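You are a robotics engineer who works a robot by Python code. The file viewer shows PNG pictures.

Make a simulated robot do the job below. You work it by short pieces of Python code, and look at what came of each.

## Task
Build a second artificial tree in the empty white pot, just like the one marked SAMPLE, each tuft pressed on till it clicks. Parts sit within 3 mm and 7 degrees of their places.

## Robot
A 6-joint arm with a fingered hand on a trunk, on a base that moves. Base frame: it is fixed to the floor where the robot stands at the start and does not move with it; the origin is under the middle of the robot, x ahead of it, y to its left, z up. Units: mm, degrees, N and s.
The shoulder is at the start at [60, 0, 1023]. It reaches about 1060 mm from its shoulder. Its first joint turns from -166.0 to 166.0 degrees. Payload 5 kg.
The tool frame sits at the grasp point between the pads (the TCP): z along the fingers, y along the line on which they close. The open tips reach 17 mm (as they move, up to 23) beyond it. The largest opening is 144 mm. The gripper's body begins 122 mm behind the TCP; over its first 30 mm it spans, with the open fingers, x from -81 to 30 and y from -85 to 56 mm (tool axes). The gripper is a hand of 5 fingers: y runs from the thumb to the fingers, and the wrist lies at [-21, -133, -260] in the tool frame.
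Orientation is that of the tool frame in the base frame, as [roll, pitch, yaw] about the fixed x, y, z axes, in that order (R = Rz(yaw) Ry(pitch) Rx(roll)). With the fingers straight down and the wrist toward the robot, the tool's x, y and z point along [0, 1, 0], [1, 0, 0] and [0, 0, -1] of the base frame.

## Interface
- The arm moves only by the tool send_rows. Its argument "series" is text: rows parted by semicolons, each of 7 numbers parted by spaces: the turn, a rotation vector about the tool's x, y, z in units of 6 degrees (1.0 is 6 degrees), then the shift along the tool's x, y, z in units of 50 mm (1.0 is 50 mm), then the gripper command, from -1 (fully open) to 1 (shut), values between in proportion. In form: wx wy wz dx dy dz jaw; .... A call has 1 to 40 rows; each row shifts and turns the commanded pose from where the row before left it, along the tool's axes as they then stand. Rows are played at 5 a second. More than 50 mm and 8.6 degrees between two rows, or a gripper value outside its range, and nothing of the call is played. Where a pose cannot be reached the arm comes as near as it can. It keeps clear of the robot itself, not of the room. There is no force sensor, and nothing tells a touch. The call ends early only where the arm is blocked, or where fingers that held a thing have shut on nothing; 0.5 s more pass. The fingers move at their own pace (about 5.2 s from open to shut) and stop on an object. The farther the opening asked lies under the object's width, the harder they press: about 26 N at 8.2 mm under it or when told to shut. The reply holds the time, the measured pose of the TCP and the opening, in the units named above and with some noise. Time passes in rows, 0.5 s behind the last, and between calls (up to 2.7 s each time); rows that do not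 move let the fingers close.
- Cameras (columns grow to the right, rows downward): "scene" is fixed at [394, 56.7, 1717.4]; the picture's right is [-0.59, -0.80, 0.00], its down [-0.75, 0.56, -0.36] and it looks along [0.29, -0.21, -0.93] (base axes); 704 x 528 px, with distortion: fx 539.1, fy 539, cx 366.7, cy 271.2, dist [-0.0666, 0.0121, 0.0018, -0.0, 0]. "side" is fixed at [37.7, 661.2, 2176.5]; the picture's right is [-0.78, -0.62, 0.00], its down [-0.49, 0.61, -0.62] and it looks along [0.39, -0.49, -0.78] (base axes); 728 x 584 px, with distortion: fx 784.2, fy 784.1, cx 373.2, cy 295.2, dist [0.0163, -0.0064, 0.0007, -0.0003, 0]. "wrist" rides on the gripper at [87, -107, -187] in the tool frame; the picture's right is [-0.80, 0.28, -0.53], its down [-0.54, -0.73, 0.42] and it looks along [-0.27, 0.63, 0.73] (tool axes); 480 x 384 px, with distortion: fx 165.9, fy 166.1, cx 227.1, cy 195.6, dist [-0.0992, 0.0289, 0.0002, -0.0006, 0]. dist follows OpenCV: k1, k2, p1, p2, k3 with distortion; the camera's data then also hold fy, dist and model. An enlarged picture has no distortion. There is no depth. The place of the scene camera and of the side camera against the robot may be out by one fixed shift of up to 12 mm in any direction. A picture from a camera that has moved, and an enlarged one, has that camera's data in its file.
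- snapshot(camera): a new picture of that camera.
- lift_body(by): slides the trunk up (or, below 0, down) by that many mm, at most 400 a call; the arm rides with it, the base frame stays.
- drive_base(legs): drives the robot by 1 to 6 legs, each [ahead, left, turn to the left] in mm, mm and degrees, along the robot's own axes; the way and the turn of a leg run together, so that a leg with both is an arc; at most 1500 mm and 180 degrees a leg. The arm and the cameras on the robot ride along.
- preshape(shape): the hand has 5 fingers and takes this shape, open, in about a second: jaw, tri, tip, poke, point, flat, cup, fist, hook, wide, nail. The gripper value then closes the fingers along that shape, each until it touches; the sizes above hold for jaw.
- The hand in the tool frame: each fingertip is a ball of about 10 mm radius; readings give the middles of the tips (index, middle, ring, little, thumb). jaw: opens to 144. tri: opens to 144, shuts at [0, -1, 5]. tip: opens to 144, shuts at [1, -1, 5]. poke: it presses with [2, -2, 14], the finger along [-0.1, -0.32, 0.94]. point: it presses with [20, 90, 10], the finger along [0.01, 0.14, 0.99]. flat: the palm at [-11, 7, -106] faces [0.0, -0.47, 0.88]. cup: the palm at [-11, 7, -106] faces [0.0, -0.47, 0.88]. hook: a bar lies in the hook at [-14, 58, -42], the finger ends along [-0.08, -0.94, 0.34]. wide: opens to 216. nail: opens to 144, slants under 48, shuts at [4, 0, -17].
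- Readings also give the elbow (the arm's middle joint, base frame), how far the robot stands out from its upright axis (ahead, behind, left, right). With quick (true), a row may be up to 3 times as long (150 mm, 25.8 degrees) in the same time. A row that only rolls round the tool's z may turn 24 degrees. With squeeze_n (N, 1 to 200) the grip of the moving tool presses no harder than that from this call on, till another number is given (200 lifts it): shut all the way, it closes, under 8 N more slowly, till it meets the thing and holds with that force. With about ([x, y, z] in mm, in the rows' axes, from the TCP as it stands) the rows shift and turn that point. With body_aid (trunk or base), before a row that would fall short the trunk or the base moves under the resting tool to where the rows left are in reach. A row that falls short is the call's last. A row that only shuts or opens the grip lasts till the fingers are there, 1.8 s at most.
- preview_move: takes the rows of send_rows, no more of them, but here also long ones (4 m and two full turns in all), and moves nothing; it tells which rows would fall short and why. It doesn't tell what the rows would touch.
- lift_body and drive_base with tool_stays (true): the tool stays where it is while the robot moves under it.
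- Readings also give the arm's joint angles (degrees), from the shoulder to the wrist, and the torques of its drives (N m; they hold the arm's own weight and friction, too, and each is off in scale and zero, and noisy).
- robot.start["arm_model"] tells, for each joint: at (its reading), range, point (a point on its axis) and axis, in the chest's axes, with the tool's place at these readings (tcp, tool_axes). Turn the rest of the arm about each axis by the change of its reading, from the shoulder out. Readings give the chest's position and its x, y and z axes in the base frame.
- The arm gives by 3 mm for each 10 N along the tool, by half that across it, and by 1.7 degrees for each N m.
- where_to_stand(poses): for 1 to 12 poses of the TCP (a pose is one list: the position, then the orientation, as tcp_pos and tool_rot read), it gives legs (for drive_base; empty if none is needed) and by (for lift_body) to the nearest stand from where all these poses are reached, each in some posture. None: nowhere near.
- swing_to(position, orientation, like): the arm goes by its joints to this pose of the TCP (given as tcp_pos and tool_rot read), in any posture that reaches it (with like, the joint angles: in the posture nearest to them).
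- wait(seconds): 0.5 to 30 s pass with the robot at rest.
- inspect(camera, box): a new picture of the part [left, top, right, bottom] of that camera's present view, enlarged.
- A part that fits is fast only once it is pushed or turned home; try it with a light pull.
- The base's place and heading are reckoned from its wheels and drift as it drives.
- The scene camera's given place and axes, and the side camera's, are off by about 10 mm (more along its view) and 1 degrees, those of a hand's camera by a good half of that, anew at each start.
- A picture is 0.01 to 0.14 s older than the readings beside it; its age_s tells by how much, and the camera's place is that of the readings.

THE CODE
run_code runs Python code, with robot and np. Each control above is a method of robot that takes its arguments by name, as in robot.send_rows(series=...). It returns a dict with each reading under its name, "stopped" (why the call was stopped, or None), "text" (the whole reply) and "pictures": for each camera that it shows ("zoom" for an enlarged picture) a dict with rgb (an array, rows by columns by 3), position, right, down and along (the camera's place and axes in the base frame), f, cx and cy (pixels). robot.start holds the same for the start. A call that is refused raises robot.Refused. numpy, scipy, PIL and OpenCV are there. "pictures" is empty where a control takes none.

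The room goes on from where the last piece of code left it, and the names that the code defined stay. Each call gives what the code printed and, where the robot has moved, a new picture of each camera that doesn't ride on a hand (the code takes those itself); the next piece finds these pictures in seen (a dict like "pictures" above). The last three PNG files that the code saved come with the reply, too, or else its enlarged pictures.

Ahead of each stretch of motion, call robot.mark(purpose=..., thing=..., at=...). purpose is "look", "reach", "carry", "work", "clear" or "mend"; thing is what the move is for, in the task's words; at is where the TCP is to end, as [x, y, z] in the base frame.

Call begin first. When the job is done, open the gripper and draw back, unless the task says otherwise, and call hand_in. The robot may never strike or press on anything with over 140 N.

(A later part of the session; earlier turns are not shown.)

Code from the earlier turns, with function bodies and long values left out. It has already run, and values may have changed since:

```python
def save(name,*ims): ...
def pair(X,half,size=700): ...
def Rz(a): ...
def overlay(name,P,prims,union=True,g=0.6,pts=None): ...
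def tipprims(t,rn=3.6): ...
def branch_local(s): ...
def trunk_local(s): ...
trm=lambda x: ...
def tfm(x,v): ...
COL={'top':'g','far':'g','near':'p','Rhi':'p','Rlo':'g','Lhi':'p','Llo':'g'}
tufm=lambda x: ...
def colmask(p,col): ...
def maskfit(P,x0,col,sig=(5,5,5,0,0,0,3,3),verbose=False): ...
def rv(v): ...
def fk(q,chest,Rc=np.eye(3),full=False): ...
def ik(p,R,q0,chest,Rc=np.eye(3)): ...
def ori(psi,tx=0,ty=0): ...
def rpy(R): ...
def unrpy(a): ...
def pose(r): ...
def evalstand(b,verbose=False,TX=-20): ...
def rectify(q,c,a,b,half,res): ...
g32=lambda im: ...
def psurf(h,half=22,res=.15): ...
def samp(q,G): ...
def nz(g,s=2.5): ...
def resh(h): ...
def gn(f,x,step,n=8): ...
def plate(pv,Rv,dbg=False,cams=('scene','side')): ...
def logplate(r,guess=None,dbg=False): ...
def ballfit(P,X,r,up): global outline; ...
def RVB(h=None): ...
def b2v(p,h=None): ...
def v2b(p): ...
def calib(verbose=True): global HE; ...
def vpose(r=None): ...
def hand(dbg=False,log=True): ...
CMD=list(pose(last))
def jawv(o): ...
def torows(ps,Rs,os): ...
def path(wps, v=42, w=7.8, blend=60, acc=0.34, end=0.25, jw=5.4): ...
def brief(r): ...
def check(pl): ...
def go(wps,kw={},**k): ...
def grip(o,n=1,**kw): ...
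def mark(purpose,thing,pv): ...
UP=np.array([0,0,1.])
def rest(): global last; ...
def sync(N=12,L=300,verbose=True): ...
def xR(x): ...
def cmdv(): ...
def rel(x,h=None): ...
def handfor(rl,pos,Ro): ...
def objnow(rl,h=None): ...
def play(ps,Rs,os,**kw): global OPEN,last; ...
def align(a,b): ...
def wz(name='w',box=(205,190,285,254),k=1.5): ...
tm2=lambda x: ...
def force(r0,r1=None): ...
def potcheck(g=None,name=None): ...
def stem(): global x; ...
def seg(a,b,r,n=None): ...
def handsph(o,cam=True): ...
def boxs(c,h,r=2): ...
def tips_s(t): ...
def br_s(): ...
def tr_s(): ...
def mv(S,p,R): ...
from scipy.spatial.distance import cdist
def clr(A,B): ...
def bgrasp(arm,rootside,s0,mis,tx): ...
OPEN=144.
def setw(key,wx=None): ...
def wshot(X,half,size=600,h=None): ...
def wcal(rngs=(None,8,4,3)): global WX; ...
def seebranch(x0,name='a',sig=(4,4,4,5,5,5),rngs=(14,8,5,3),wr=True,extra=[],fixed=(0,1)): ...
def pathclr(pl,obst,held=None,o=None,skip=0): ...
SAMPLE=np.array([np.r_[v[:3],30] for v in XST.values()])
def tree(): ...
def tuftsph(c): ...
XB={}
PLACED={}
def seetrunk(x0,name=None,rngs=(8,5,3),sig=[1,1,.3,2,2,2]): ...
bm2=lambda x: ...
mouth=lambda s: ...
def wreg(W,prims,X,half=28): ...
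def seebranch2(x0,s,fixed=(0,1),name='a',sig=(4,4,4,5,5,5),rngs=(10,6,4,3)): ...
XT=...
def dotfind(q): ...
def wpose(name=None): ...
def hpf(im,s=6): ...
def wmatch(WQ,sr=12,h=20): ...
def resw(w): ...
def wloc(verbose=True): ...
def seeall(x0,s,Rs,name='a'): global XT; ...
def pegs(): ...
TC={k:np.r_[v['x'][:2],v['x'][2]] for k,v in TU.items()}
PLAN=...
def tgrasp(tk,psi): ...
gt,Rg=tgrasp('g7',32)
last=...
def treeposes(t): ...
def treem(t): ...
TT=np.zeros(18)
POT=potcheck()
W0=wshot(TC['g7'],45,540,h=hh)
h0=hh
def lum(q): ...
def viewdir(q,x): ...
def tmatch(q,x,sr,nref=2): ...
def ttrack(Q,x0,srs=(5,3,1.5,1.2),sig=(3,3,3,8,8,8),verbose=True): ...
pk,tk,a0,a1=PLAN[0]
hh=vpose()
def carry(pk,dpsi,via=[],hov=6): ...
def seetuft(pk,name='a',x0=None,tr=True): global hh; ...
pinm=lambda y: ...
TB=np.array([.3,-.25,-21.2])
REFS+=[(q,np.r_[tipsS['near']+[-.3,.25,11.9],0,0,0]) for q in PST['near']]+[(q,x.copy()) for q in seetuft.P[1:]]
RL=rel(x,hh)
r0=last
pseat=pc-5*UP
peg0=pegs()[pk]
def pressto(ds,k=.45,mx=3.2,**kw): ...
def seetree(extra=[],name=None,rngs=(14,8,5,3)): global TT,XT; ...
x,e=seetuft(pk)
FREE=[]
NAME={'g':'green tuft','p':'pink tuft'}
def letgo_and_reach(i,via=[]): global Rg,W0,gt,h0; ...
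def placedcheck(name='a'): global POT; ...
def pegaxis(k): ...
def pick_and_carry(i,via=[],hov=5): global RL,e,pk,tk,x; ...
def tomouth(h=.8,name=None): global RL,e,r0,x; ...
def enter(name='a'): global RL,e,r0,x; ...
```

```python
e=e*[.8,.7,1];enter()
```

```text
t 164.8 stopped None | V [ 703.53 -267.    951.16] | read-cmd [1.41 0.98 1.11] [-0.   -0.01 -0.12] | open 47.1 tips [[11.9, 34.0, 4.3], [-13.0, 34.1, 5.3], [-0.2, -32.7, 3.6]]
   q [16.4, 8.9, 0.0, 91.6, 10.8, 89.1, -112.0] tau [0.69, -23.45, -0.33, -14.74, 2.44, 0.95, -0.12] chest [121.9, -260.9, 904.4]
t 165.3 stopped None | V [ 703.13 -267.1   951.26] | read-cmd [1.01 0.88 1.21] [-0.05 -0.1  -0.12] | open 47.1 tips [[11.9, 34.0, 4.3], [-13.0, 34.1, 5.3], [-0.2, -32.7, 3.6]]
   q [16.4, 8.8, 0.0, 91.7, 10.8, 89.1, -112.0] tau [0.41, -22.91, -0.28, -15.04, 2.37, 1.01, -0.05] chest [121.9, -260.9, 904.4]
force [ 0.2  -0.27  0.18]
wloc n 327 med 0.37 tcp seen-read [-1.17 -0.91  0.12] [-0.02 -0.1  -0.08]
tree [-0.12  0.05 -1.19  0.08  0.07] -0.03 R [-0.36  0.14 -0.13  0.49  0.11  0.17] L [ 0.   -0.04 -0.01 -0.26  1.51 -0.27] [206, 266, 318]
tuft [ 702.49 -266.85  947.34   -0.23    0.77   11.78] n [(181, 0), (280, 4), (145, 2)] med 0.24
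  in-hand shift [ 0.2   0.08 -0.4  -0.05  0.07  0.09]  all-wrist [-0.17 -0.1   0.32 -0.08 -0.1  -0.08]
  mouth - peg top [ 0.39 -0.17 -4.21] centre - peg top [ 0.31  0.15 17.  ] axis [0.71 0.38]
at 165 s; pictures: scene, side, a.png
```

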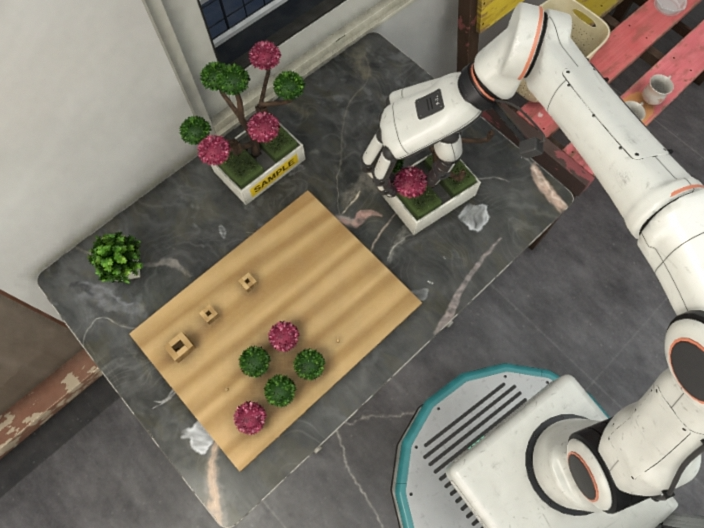

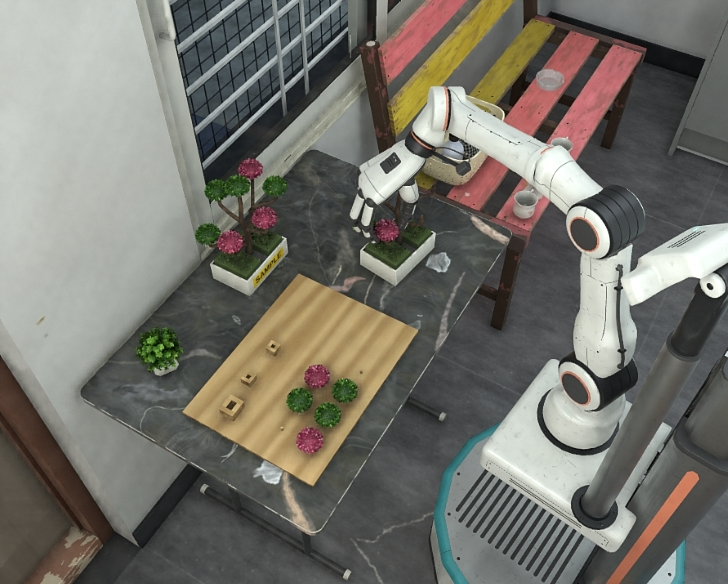

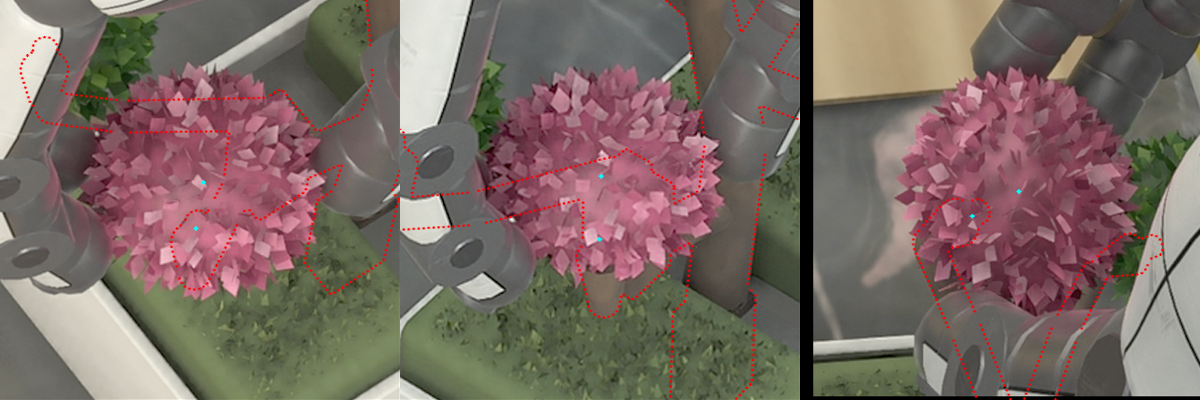

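```python
def rowsto(ds): play([v2b(pseat+np.array(d,float)) for d in ds],[CMD[1]]*len(ds),[OPEN]*len(ds));f=force(r0);print('force',f);return f
def press_and_try(dp,free,over=7.8,pull=3.0):
    global pseat,r0,peg0,FREE,x,e,DP,RL
    DP=dp=np.array(dp,float);pc,Rc=cmdv();r0=last;peg0=pegs()[pk];pseat=pc-(e[2]+9.6)*UP;RL=rel(x,hh)
    f=rowsto([2.5*UP,0*UP,dp*.6-1*UP,dp-2.7*UP,dp-(2.7+over)/2*UP,dp-over*UP,dp-over*UP])
    if f[2]<9.5: f=rowsto([dp-(over+min(3.5,(12-f[2])*.65))*UP]*2)
    lat=np.r_[dp[:2]*.6,0]
    rowsto([dp-4*UP,dp-1*UP,lat+.7*UP,lat+pull*UP]);rest();print('force',force(r0))
    FREE=free;x,e=seetuft(pk);FREE=[];print('peg moved',pegs()[pk]-peg0)
press_and_try([-2.5,.3,-1.6],[(13,2.5)])
```

```text
t 167.0 stopped None | V [ 698.65 -267.69  941.76] | read-cmd [-1.   -0.04  6.54] [-0.24 -0.45 -0.22] | open 47.9 tips [[12.2, 33.6, 5.6], [-12.9, 32.8, 4.9], [0.2, -34.4, 4.3]]
   q [16.3, 8.3, 0.0, 93.6, 11.7, 87.3, -112.2] tau [-0.23, -17.03, -0.38, -11.51, 1.41, 0.08, -0.22] chest [121.9, -261.2, 903.8]
force [-2.36 -1.02 10.85]
t 168.1 stopped None | V [ 699.84 -270.26  948.  ] | read-cmd [-0.78 -2.5   0.32] [-0.19 -0.14 -0.22] | open 47.5 tips [[12.2, 34.3, 5.9], [-12.9, 32.8, 4.9], [0.2, -34.4, 4.3]]
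   q [16.4, 8.5, 0.0, 92.5, 10.9, 88.6, -112.0] tau [-0.97, -23.51, -0.29, -15.4, 2.81, 1.55, 0.04] chest [122.1, -262.2, 904.0]
force [ 0.58 -1.87 -0.9 ]
t 168.6 stopped None | V [ 699.84 -269.96  948.3 ] | read-cmd [-0.78 -2.2   0.62] [-0.27 -0.09 -0.32] | open 47.5 tips [[12.2, 34.3, 5.9], [-12.9, 32.8, 4.9], [0.2, -34.4, 4.3]]
   q [16.4, 8.4, 0.0, 92.5, 10.9, 88.6, -112.0] tau [-0.54, -23.56, -0.38, -15.06, 2.94, 1.44, 0.03] chest [122.1, -262.2, 904.0]
force [ 0.06 -1.88 -0.89]
wloc n 325 med 0.39 tcp seen-read [0.01 1.59 0.45] [ 0.01 -0.08  0.04]
tree [-0.1   0.06 -1.32 -0.33  0.08] -0.03 R [-0.38  0.17 -0.14  0.42 -0.2   0.35] L [-0.    0.    2.42  1.01  1.03 -0.71] [200, 249, 310]
tuft [ 700.29 -267.55  944.69   -1.01    0.29   11.7 ] n [(163, 1), (276, 5), (145, 3)] med 0.3
  in-hand shift [-0.   -0.28 -0.31 -0.71 -0.36  0.09]  all-wrist [-0.09 -0.04  0.3   0.11 -0.18 -0.09]
  mouth - peg top [-0.39 -0.44 -9.74] centre - peg top [-0.71  0.13 11.45] axis [0.08 1.05]
peg moved [-1.19 -0.69  2.9 ]
at 169 s; pictures: scene, side, a.png
```

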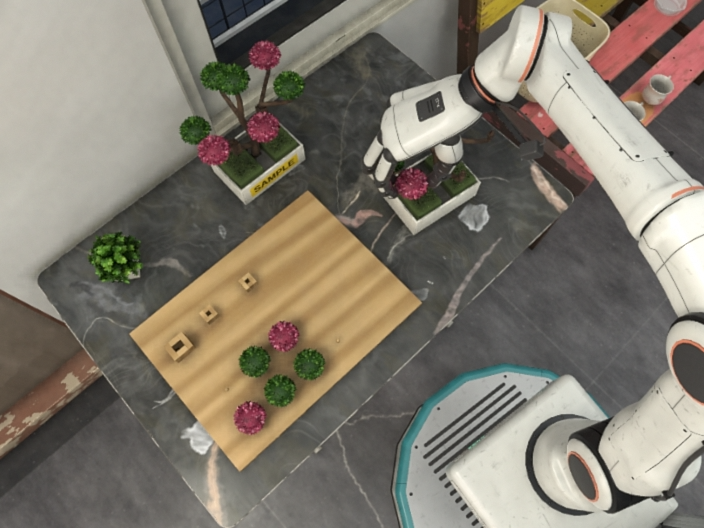

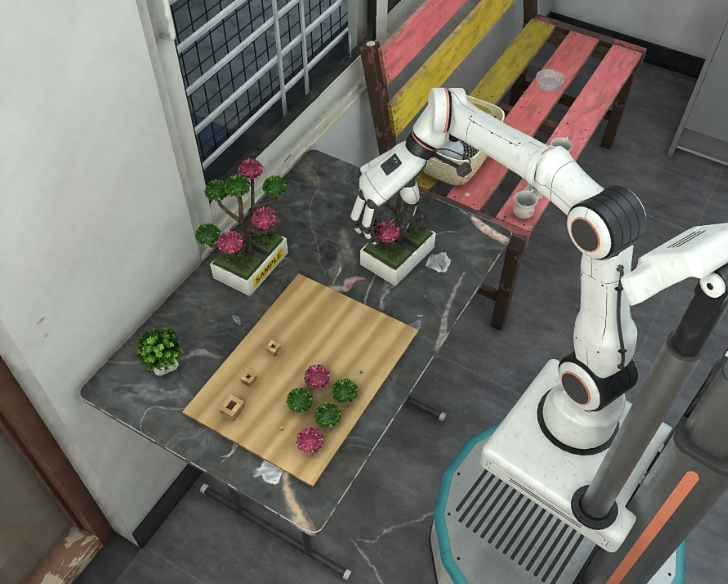

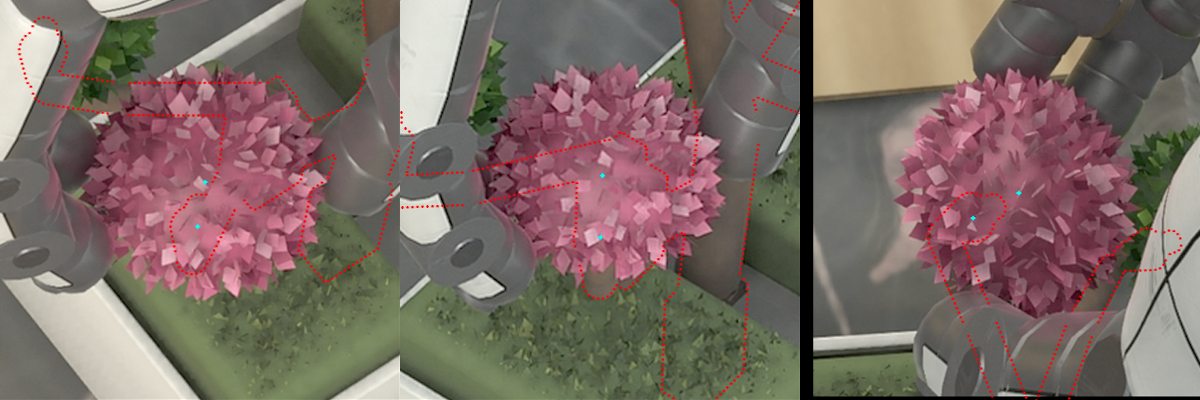

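```python
def reseat(o=2.2): lat=np.r_[DP[:2]*.6,0];rowsto([lat+.5*UP,DP*.8-o*.5*UP,DP*.8-o*UP])
reseat();letgo_and_reach(2);placedcheck()
```

```text
t 169.5 stopped None | V [ 700.13 -268.39  942.25] | read-cmd [ 0.01 -0.67  1.07] [-0.27 -0.09 -0.32] | open 47.3 tips [[12.2, 34.3, 5.9], [-12.9, 32.8, 4.9], [-0.1, -33.1, 4.0]]
   q [16.3, 8.5, 0.0, 93.1, 11.3, 87.7, -112.0] tau [0.27, -21.75, -0.42, -13.79, 2.13, 0.79, -0.12] chest [121.8, -262.1, 904.1]
force [-0.5  -0.25  2.78]
t 171.0 stopped None | V [ 700.63 -267.79  942.35] | read-cmd [ 0.51 -0.07  1.17] [-0.1  -0.19 -0.22] | open 60.1 tips [[12.9, 39.9, 6.7], [-13.1, 40.0, 4.7], [0.2, -41.2, 4.0]]
   q [16.4, 8.6, 0.0, 93.2, 11.5, 87.8, -112.3] tau [0.5, -23.07, -0.34, -15.01, 2.3, 0.94, -0.07] chest [122.0, -262.1, 904.0]
clearance [2, 4, 15, 19, 33, 62, 98, 133, 122, 114, 108, 102, 84, 52, 27, 11, 4, 3]
18 rows; every row is in reach
t 175.3 stopped None | V [567.29 151.79 796.05] | read-cmd [-0.2  -0.47  0.79] [-0.22  0.13  0.04] | open 60.1 tips [[12.8, 39.9, 6.0], [-13.1, 40.0, 4.7], [0.2, -41.2, 4.0]]
   q [-44.2, 4.8, 0.0, 119.5, -5.7, 21.6, -5.1] tau [0.55, -21.81, -0.35, -15.04, -0.06, -2.05, -0.03] chest [121.9, -260.5, 903.0]
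t 175.8 stopped None | V [566.99 151.89 796.35] | read-cmd [-0.5  -0.37  1.09] [-0.22  0.13  0.04] | open 60.1 tips [[12.8, 39.5, 5.0], [-13.1, 40.0, 4.7], [0.2, -41.2, 4.0]]
   q [-44.3, 4.8, 0.0, 119.5, -5.9, 21.6, -5.0] tau [0.23, -21.72, -0.37, -15.06, -0.05, -1.91, -0.03] chest [121.9, -260.5, 903.0]
wloc n 81 med 0.53 tcp seen-read [0.77 0.81 0.35] [ 0.09 -0.07  0.05]
grip error [-0.3   0.09 -0.93]
tuft [567.96 153.26 790.47   0.12  -0.02   0.05] n [(353, 0)] med 0.28
  undisturbed? [ 0.04 -0.01  0.  ]
pot [ 731.75 -357.41  762.8    -0.03    0.02   -0.89] moved [ 3.85  3.3   0.09 -0.03  0.02 -1.02]
tree [ 0.1   0.14 -0.98  0.15 -0.09] -0.04 R [-0.52  0.03 -0.17 -0.53 -0.78  0.44] L [ 0.03 -0.01 -0.   -0.55 -1.33 -0.16] [643, 574]
Llo centre - peg [-0.35  0.78 11.92]
Lhi centre - peg [-0.45  0.58 12.08]
at 176 s; pictures: scene, side, a.png
```

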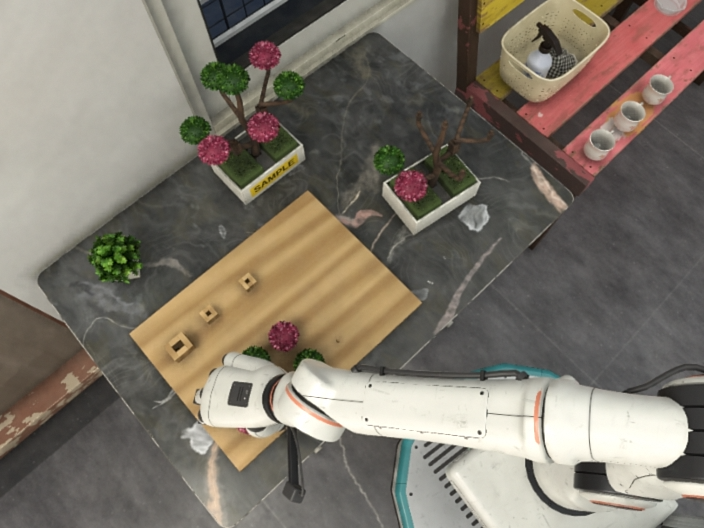

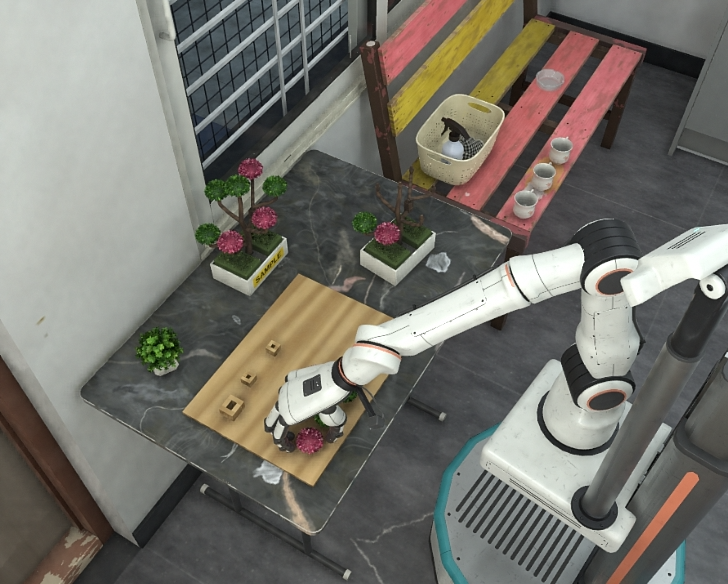

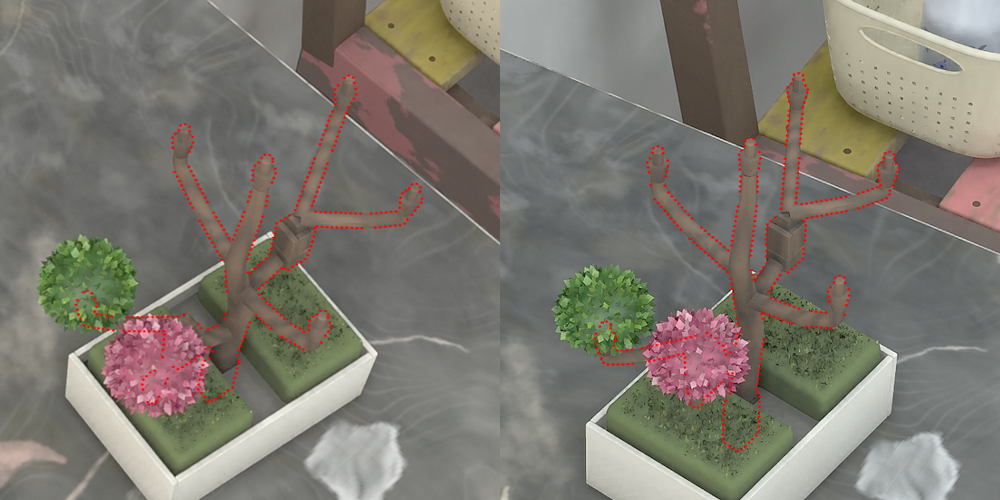

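```python
pick_and_carry(2)
```

```text
t 178.0 stopped None | V [566.69 152.08 794.86] | read-cmd [-0.52 -0.32  0.53] [-0.22  0.13  0.04] | open 44.9 tips [[13.0, 33.1, 5.5], [-13.0, 33.3, 4.7], [0.8, -33.4, 3.6]]
   q [-44.3, 4.9, 0.0, 119.6, -5.9, 21.4, -4.8] tau [0.49, -21.35, -0.28, -15.12, 0.07, -1.96, -0.1] chest [121.9, -260.5, 903.0]
tuft [568.04 153.36 790.73  -0.51  -0.54   0.99] n [(162, 0)] med 0.13
  shift on closing [0.13 0.1  0.26]
clearance [305, 304, 302, 299, 287, 270, 244, 211, 179, 150, 124, 93, 63, 40, 31, 31, 39, 34, 27, 15, 8]
21 rows; every row is in reach
t 183.4 stopped None | V [ 672.47 -353.95  977.13] | read-cmd [ 2.04 -0.16  1.16] [-0.09 -0.05  0.14] | open 45.0 tips [[13.0, 33.1, 5.5], [-13.0, 33.3, 4.7], [1.4, -33.9, 3.7]]
   q [26.5, 10.9, 0.0, 85.5, 2.8, 105.8, -130.1] tau [0.08, -23.72, -0.38, -14.37, 2.47, 1.4, -0.05] chest [123.1, -261.9, 903.8]
t 183.9 stopped None | V [ 672.47 -353.66  977.32] | read-cmd [2.04 0.14 1.36] [-0.09 -0.05  0.14] | open 45.0 tips [[13.0, 33.1, 5.5], [-13.0, 33.3, 4.7], [1.4, -33.9, 3.7]]
   q [26.5, 10.9, 0.0, 85.5, 2.8, 105.8, -130.1] tau [0.71, -23.11, -0.38, -14.45, 2.36, 1.48, -0.08] chest [123.1, -261.9, 903.8]
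wloc n 379 med 0.41 tcp seen-read [-1.79  0.55 -0.01] [-0.05 -0.07 -0.02]
tree [ 0.12  0.09 -1.02  0.13 -0.08] -0.0 R [-0.17  0.22 -0.09  0.68  0.39 -0.27] L [ 0.08 -0.08 -0.01 -0.59 -1.64  0.02] [256, 312, 129]
tuft [ 670.43 -352.5   972.53   -0.68   -0.05   23.14] n [(326, 1), (201, 15), (128, 11)] med 0.46
  in-hand shift [-0.27  0.15 -0.17  0.12 -0.26 -0.84]  all-wrist [-0.23 -0.2   0.44 -0.19 -0.01 -0.14]
  mouth - peg top [-0.01  0.48  6.59] centre - peg top [-0.5   0.81 27.79] axis [-0.31  0.6 ]
at 184 s; pictures: scene, side, a.png
```

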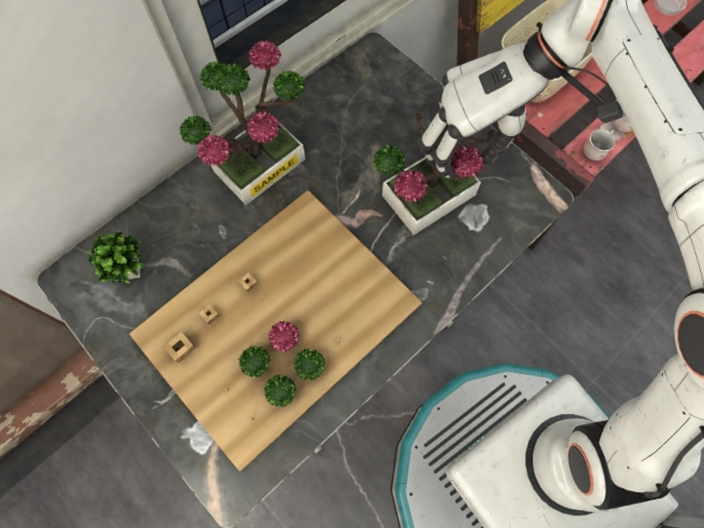

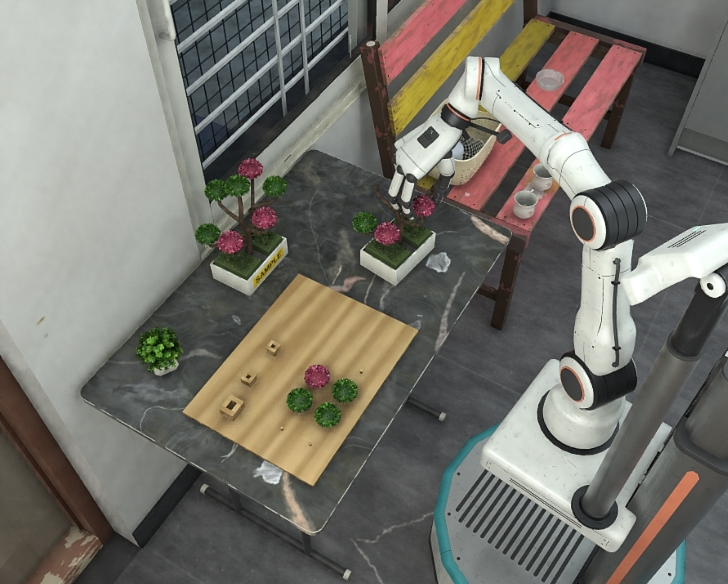

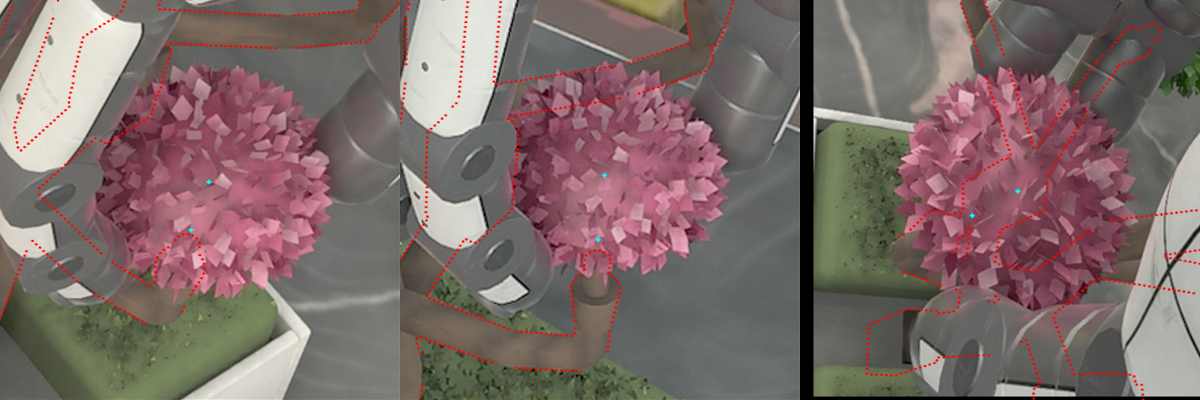

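```python
tomouth()
```

```text
t 185.0 stopped None | V [ 670.27 -354.05  970.89] | read-cmd [-0.19  0.22  0.71] [-0.09 -0.05  0.14] | open 44.5 tips [[13.0, 33.1, 5.5], [-11.6, 33.1, 5.9], [1.3, -34.1, 3.5]]
   q [26.7, 10.9, 0.0, 86.3, 3.2, 105.1, -130.4] tau [-0.03, -23.71, -0.43, -14.47, 2.41, 1.4, -0.03] chest [123.1, -261.9, 903.8]
t 185.5 stopped None | V [ 670.37 -353.56  971.08] | read-cmd [-0.09  0.72  0.91] [-0.09 -0.05  0.14] | open 44.5 tips [[13.0, 33.1, 5.5], [-11.6, 33.1, 5.9], [1.3, -34.1, 3.5]]
   q [26.6, 10.9, 0.0, 86.3, 3.2, 105.0, -130.3] tau [0.5, -23.2, -0.36, -14.47, 2.35, 1.49, -0.09] chest [123.1, -261.9, 903.8]
wloc n 375 med 0.4 tcp seen-read [-0.44 -0.4   0.53] [-0.05 -0.07 -0.02]
tuft [ 669.92 -353.21  966.73   -0.22    0.56   23.81] n [(182, 0), (204, 15), (123, 11)] med 0.33
  in-hand shift [ 0.49  0.33 -0.55  0.52  0.58  0.79]  all-wrist [-0.26 -0.18  0.45 -0.08  0.03 -0.11]
  mouth - peg top [-0.79 -0.16  0.79] centre - peg top [-1.01  0.11 21.99] axis [0.42 0.43]
at 185 s; pictures: scene, side, 1234_zoom.png, 1235_zoom.png, 1236_zoom.png
```

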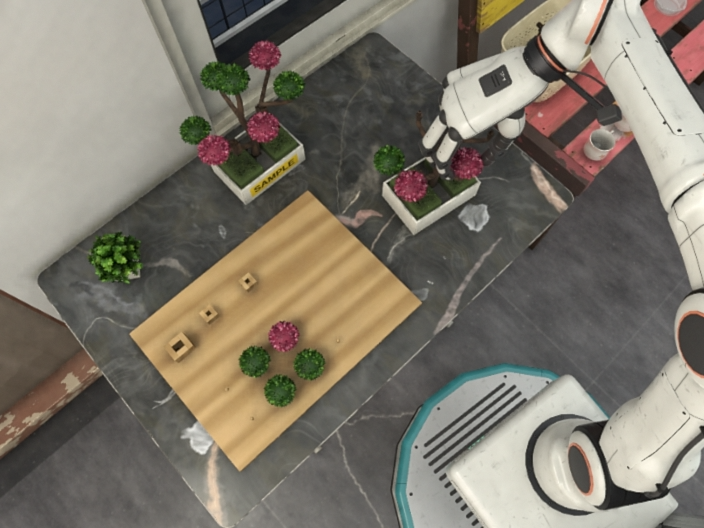

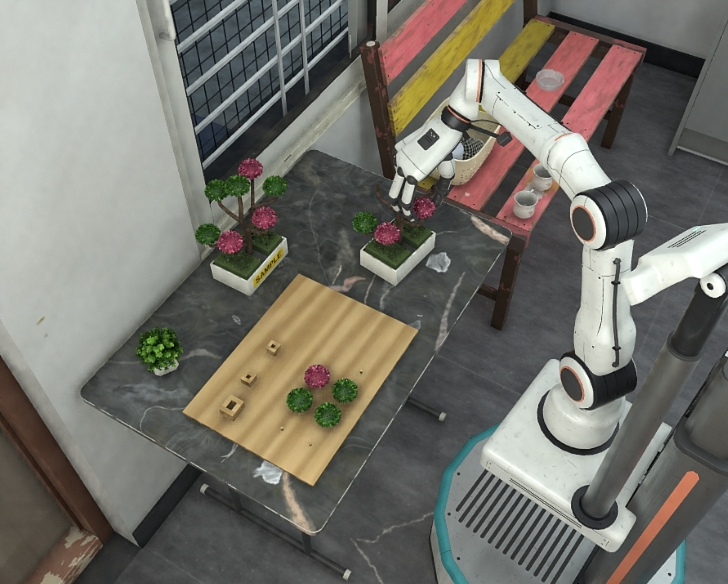

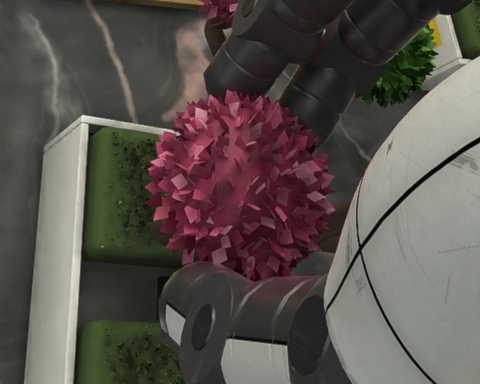

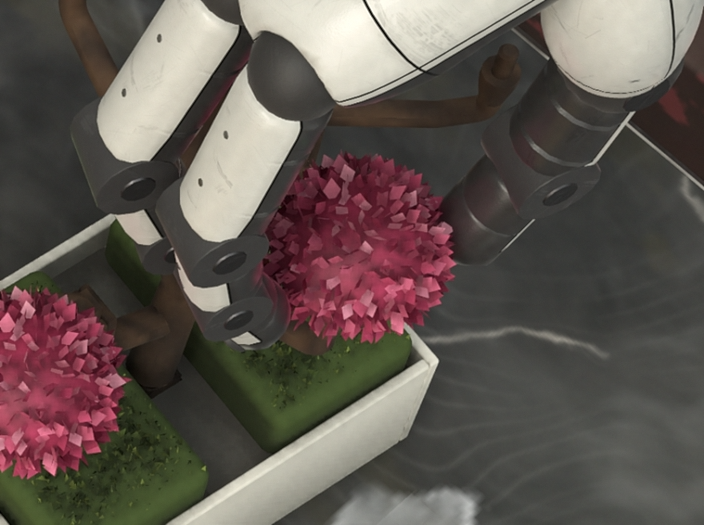

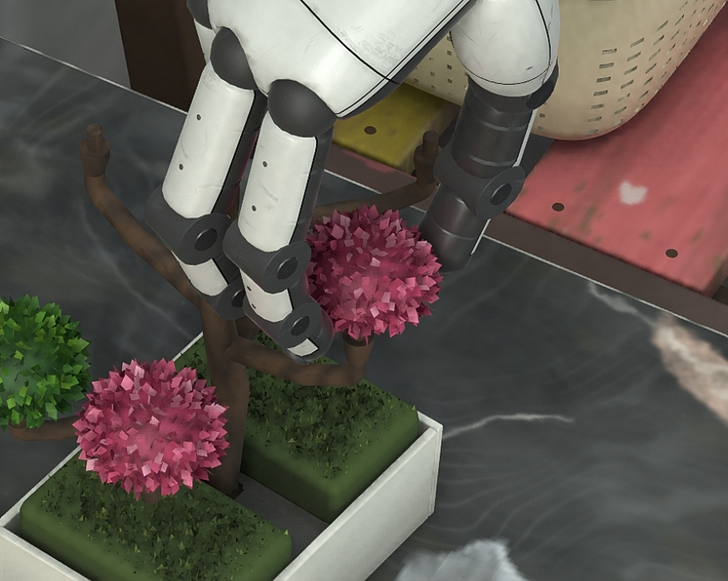

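```python
import inspect as _i
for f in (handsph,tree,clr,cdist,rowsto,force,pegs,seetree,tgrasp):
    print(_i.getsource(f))
H=handsph(45)
for dz in (0,5,10,13):
    Hw=mv(H,hh[0]-dz*UP,hh[1]);Tr=tree()
    D=np.linalg.norm(Hw[:,None,:3]-Tr[None,:,:3],axis=2)-Hw[:,None,3]-Tr[None,:,3]
    o=np.argsort(D.min(1))[:4]
    print(dz,[(np.round(H[k]).tolist(),np.round(Tr[D[k].argmin()]).tolist(),round(D[k].min(),1)) for k in o])
print(last['text'])
```

```text
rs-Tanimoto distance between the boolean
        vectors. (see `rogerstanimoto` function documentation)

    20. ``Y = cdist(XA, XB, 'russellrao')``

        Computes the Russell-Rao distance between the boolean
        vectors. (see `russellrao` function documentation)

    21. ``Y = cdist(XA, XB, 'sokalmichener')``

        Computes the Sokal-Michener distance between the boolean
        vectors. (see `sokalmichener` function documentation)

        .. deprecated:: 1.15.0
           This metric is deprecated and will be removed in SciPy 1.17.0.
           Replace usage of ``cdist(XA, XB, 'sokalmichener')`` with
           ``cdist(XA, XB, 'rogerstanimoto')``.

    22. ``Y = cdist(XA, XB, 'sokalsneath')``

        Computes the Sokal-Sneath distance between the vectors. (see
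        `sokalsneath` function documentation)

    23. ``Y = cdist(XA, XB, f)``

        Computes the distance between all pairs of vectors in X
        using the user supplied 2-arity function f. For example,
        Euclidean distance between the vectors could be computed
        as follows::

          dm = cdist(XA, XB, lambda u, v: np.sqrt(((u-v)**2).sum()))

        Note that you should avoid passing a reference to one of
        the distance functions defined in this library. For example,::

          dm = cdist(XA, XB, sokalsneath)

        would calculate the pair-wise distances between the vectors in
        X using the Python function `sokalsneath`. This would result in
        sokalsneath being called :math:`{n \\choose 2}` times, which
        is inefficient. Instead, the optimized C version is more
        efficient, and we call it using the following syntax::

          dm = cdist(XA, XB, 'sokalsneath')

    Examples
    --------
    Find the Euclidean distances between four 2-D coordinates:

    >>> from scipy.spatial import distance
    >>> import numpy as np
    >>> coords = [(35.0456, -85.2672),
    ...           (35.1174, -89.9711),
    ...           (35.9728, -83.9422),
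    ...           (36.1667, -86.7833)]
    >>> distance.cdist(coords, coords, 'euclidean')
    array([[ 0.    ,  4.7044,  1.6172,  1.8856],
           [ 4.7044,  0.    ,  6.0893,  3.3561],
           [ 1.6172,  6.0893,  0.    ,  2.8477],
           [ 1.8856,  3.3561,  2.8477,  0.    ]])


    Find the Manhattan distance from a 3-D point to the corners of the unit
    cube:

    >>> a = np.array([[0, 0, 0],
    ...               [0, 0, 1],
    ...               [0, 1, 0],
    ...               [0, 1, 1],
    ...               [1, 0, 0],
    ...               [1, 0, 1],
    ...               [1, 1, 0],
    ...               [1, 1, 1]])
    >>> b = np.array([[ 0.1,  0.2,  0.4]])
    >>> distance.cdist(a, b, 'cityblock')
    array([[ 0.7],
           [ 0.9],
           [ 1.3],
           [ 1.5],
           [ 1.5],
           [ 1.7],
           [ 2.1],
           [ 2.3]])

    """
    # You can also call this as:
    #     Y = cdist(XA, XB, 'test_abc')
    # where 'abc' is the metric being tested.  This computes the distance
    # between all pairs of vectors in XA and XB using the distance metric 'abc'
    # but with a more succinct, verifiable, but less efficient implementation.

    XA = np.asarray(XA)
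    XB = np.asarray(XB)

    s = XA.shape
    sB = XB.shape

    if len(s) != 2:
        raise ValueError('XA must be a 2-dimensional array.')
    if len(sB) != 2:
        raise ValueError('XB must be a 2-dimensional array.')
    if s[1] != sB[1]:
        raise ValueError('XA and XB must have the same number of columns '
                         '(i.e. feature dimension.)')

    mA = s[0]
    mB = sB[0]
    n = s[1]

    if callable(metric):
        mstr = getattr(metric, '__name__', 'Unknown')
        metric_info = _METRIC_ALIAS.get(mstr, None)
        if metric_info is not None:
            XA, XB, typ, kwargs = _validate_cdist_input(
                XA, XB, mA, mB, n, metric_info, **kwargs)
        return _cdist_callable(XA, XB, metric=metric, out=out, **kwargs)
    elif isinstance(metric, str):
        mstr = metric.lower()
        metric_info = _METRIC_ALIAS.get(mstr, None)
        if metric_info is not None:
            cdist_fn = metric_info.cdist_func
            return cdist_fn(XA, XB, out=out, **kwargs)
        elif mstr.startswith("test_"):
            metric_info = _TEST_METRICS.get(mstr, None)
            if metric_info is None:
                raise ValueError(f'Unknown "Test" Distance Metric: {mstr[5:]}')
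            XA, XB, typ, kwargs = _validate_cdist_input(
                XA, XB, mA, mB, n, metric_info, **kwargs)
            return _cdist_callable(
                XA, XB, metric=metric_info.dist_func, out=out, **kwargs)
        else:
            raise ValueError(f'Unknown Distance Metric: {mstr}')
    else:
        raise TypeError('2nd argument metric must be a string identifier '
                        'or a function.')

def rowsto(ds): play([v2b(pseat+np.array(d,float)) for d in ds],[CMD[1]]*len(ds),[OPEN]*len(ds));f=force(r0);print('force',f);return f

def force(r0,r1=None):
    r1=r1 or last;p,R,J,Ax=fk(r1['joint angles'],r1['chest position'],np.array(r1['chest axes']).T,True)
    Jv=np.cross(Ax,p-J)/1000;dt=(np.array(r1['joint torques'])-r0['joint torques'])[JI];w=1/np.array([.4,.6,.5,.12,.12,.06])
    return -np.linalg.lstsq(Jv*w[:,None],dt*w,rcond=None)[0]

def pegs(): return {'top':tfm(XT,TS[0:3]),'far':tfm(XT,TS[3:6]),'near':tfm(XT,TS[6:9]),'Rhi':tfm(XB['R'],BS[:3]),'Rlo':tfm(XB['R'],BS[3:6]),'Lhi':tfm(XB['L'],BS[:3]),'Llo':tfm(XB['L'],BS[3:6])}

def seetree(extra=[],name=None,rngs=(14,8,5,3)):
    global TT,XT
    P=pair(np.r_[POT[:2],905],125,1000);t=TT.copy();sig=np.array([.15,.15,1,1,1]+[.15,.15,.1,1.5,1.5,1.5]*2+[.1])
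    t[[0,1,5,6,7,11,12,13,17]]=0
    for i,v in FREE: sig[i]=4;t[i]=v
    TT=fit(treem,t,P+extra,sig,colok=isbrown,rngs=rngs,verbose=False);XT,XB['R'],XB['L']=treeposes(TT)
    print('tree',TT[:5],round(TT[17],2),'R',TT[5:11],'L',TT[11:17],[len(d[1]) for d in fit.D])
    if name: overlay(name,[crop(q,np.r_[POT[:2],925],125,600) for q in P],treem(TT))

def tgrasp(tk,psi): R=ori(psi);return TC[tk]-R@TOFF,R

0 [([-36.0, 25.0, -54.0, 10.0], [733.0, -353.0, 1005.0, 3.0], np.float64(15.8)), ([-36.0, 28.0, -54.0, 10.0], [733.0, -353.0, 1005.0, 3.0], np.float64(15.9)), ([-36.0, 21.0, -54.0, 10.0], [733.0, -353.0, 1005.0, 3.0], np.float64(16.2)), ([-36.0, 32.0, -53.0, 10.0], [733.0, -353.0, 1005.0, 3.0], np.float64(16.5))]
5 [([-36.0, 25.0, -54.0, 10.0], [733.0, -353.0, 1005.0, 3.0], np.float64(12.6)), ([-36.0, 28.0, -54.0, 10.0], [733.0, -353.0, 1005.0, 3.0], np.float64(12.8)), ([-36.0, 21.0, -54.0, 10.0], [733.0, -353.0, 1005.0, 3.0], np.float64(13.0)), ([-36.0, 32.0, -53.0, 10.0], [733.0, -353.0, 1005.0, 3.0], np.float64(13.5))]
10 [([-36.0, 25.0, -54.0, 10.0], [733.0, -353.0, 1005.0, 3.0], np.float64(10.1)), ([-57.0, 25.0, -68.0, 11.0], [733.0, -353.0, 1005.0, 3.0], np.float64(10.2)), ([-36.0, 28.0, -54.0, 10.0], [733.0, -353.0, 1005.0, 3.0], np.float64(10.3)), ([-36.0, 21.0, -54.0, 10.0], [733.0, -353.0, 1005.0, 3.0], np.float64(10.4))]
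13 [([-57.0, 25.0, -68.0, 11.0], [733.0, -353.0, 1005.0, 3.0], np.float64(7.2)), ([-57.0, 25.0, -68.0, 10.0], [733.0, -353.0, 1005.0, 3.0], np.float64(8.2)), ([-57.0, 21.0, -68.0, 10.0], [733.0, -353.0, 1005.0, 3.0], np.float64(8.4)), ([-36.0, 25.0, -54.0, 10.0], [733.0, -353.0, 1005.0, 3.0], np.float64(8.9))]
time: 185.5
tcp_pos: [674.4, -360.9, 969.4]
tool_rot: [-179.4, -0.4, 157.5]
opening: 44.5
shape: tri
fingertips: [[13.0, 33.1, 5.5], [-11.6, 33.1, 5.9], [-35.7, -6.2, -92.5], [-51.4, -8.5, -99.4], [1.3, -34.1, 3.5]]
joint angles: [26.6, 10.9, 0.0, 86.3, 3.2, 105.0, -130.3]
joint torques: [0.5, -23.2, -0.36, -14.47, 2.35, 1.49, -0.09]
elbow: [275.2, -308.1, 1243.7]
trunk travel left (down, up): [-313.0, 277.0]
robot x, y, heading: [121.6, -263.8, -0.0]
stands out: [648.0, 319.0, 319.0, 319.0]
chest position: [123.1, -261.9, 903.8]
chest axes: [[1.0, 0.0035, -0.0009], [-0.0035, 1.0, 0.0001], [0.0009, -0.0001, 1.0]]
at 185 s; pictures: none, as the robot has not moved
```

```python
enter()
```

```text
t 186.3 stopped None | V [ 670.85 -355.74  966.92] | read-cmd [-0.39 -1.65  2.04] [-0.09 -0.05  0.14] | open 44.5 tips [[13.0, 33.1, 5.5], [-11.6, 33.1, 5.9], [1.3, -34.1, 3.5]]
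   q [26.6, 11.0, 0.0, 86.7, 3.5, 104.4, -130.4] tau [0.87, -22.82, -0.36, -14.67, 2.39, 1.4, -0.11] chest [123.1, -261.9, 903.8]
t 186.8 stopped None | V [ 670.65 -354.75  965.44] | read-cmd [-0.59 -0.65  0.54] [-0.09 -0.05  0.14] | open 44.5 tips [[13.0, 33.1, 5.5], [-11.6, 33.1, 5.9], [1.3, -34.1, 3.5]]
   q [26.6, 11.0, 0.0, 86.8, 3.6, 104.2, -130.3] tau [0.48, -23.68, -0.41, -14.43, 2.36, 1.52, -0.07] chest [123.1, -261.9, 903.8]
force [ 0.21  0.06 -0.41]
wloc n 378 med 0.44 tcp seen-read [0.09 0.67 0.9 ] [-0.06 -0.07 -0.02]
tree [ 0.17  0.09 -1.02  0.04  0.18] -0.1 R [-0.21  0.24 -0.11  0.57  0.32 -0.27] L [ 0.12 -0.12 -0.02 -0.6  -1.37  0.01] [229, 299, 121]
tuft [ 670.67 -353.38  961.49   -0.2     0.68   23.81] n [(163, 0), (213, 15), (121, 11)] med 0.29
  in-hand shift [ 0.18  0.12 -0.37  0.09  0.1   0.08]  all-wrist [-0.24 -0.16  0.42 -0.06  0.01 -0.08]
  mouth - peg top [ 0.1  -0.06 -4.27] centre - peg top [-0.07  0.21 16.93] axis [0.54 0.46]
at 187 s; pictures: scene, side, a.png
```

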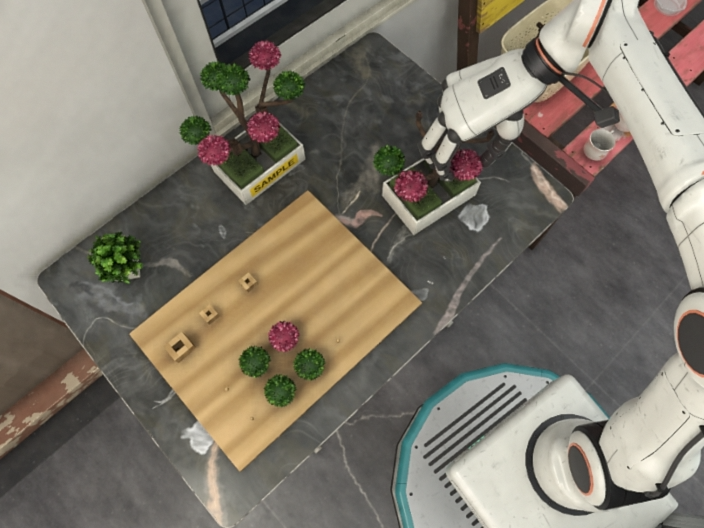

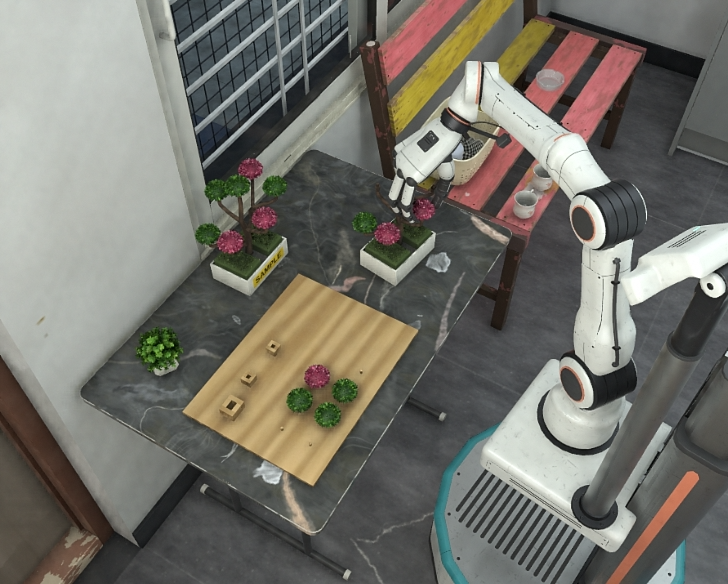

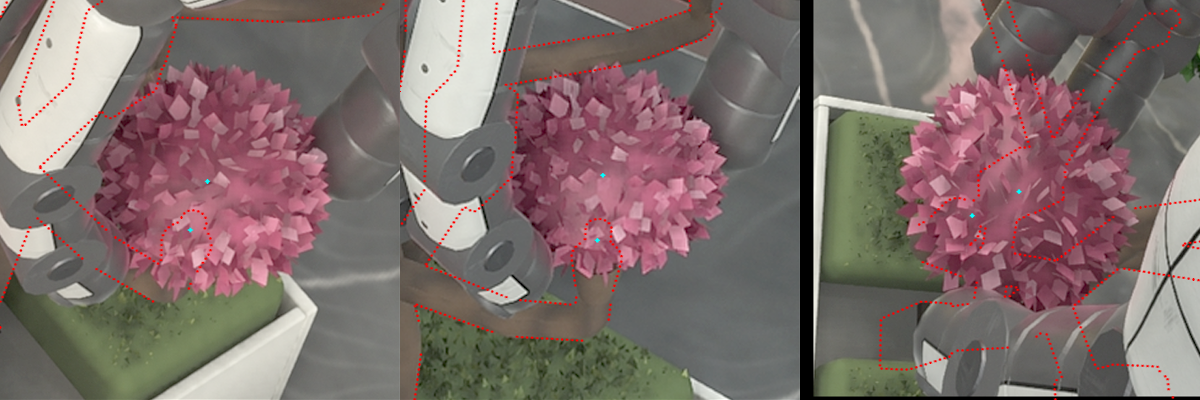

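```python
press_and_try([-3.0,0,-1.3],[(17,2.0)])
```

```text
t 188.3 stopped None | V [ 666.97 -354.65  957.61] | read-cmd [-1.3  -0.56  7.2 ] [-0.1  -0.59  0.04] | open 45.0 tips [[13.0, 33.1, 5.5], [-11.8, 32.6, 5.2], [1.3, -34.5, 3.7]]
   q [26.8, 10.4, 0.0, 88.8, 4.7, 102.5, -130.7] tau [0.17, -16.49, -0.31, -10.37, 1.17, -0.05, -0.34] chest [121.6, -261.7, 903.9]
force [-3.16 -0.35 13.41]
t 189.4 stopped None | V [ 668.17 -354.55  962.07] | read-cmd [-1.28 -0.45 -0.51] [-0.22 -0.1   0.14] | open 45.0 tips [[13.0, 33.1, 5.5], [-12.3, 33.2, 5.9], [0.2, -32.6, 4.5]]
   q [26.6, 10.6, 0.0, 87.7, 3.9, 103.7, -130.4] tau [0.22, -23.02, -0.39, -14.68, 2.33, 1.77, 0.03] chest [122.1, -262.4, 903.9]
force [ 0.92 -0.58  0.12]
t 189.9 stopped None | V [ 668.17 -354.55  962.07] | read-cmd [-1.28 -0.45 -0.51] [-0.22 -0.1   0.14] | open 45.0 tips [[13.0, 33.1, 5.5], [-12.3, 33.2, 5.9], [0.2, -32.6, 4.5]]
   q [26.6, 10.7, 0.0, 87.7, 3.9, 103.7, -130.4] tau [0.55, -23.34, -0.37, -14.67, 2.42, 1.7, 0.01] chest [122.1, -262.4, 903.9]
force [ 0.57 -0.31 -0.36]
wloc n 369 med 0.48 tcp seen-read [0.69 0.9  1.43] [ 0.04 -0.09 -0.02]
tree [-0.14 -0.01 -1.17 -0.35 -0.01] 3.12 R [-0.16  0.2  -0.1   0.44  0.16 -0.27] L [ 0.07 -0.11 -0.02 -0.24 -0.89  0.12] [193, 266, 109]
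tuft [ 668.89 -353.01  958.65   -1.1     0.03   23.96] n [(363, 1), (192, 16), (121, 12)] med 0.47
  in-hand shift [ 0.38  0.16 -0.47 -0.68 -0.68  0.29]  all-wrist [-0.28 -0.22  0.47 -0.16  0.09 -0.14]
  mouth - peg top [ 0.07 -0.4  -9.88] centre - peg top [-0.46  0.08 11.31] axis [-0.42  1.02]
peg moved [-1.4   0.5   2.77]
at 190 s; pictures: scene, side, a.png
```

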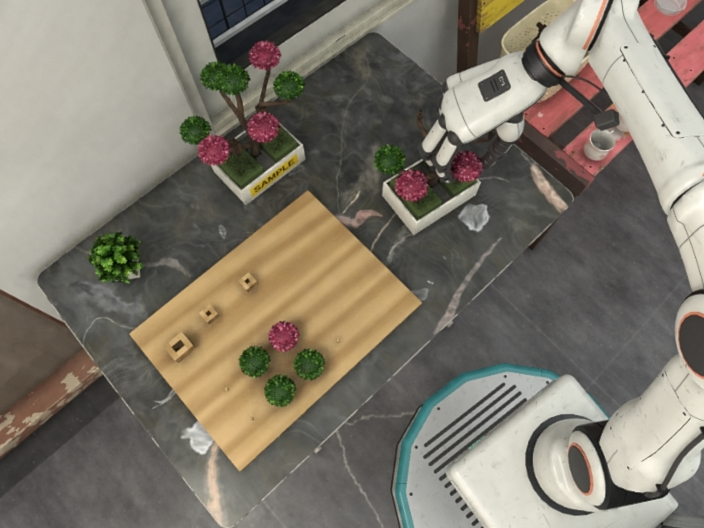

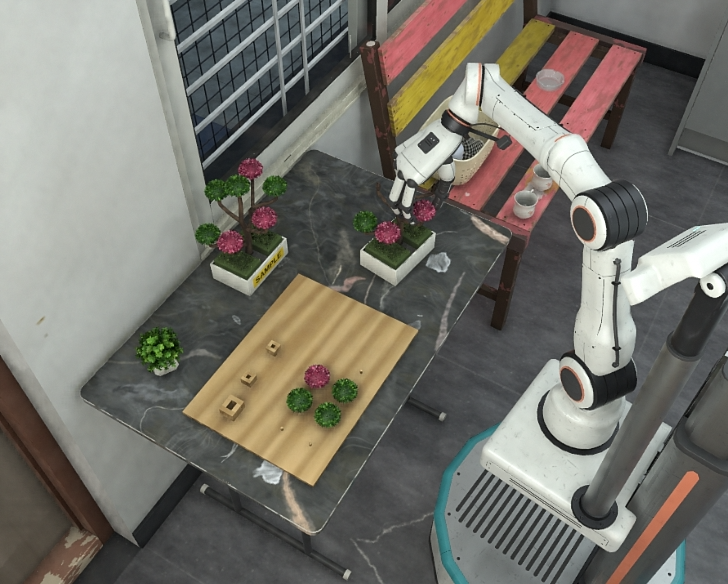

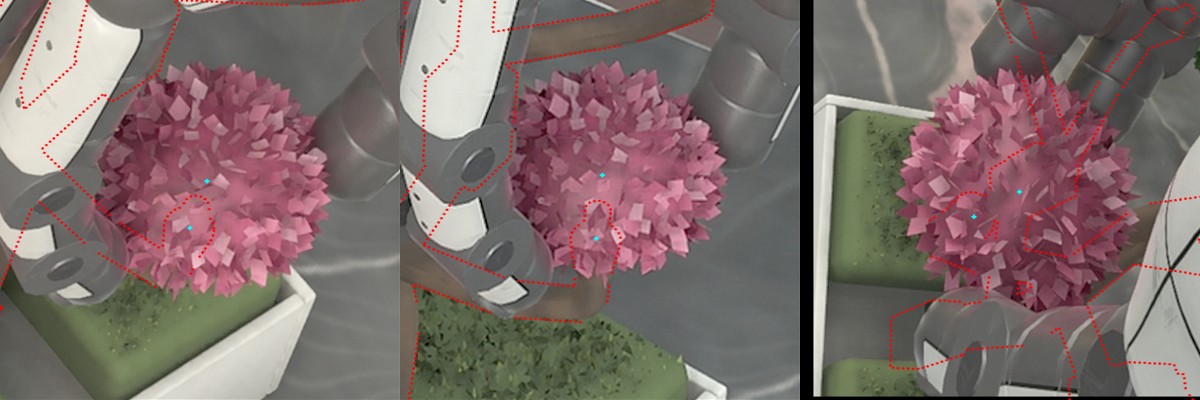

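```python
reseat(); letgo_and_reach(3); placedcheck()
```

```text
t 190.8 stopped None | V [ 667.67 -354.55  959.  ] | read-cmd [-1.19 -0.46  2.69] [-0.17 -0.23  0.14] | open 45.0 tips [[13.0, 33.1, 5.5], [-12.3, 33.2, 5.9], [0.2, -32.6, 4.5]]
   q [26.8, 10.5, 0.0, 88.5, 4.4, 103.0, -130.7] tau [0.87, -21.84, -0.46, -13.22, 2.05, 1.15, -0.11] chest [121.8, -262.4, 904.0]
force [-0.41  0.1   3.15]
t 192.3 stopped None | V [ 666.86 -355.74  956.33] | read-cmd [-1.99 -1.66 -0.01] [-0.04 -0.18  0.14] | open 60.4 tips [[13.2, 39.8, 6.1], [-11.6, 40.7, 5.0], [0.0, -41.8, 3.6]]
   q [26.8, 10.7, 0.0, 88.5, 4.3, 103.0, -130.6] tau [0.59, -22.97, -0.33, -14.49, 2.36, 1.49, -0.08] chest [122.0, -262.4, 903.9]
clearance [2, 4, 14, 12, 17, 30, 34, 51, 79, 111, 117, 109, 100, 79, 49, 26, 10, 4, 3]
19 rows; every row is in reach
t 196.6 stopped None | V [642.87  97.72 796.45] | read-cmd [0.27 1.65 0.68] [-0.36  0.08  0.34] | open 60.4 tips [[13.2, 39.8, 6.1], [-11.6, 40.7, 5.0], [0.0, -41.8, 3.6]]
   q [-29.8, 10.2, 0.0, 112.8, 26.2, 31.3, -60.2] tau [0.61, -23.99, -0.39, -14.8, 0.91, -0.99, -0.07] chest [122.2, -260.8, 902.6]
t 197.1 stopped None | V [642.77  97.92 796.16] | read-cmd [0.17 1.85 0.38] [-0.42 -0.01  0.34] | open 60.4 tips [[13.2, 39.8, 6.1], [-11.6, 40.7, 5.0], [0.0, -41.8, 3.6]]
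   q [-29.8, 10.2, 0.0, 112.8, 26.3, 31.2, -60.2] tau [0.53, -23.53, -0.39, -15.13, 0.91, -0.94, -0.06] chest [122.2, -260.8, 902.6]
wloc n 60 med 0.47 tcp seen-read [-0.17 -0.45  0.26] [ 0.08 -0.12 -0.13]
grip error [ 0.45  0.66 -0.14]
tuft [642.94  97.18 791.     0.09  -0.02   0.03] n [(355, 0)] med 0.27
  undisturbed? [0.   0.   0.02]
pot [ 731.74 -357.39  762.89    0.06    0.02   -0.85] moved [ 3.84  3.32  0.18  0.06  0.02 -0.98]
tree [-0.07  0.12 -1.04 -0.47 -0.01] -0.03 R [-0.52  0.01 -0.15 -0.75 -0.84  0.44] L [ 0.07 -0.02  0.01 -0.59 -1.07  0.14] [583, 542]
Llo centre - peg [-0.1   0.53 11.64]
Lhi centre - peg [-0.3   0.76 12.24]
near centre - peg [-0.22  0.14 12.02]
at 197 s; pictures: scene, side, a.png
```

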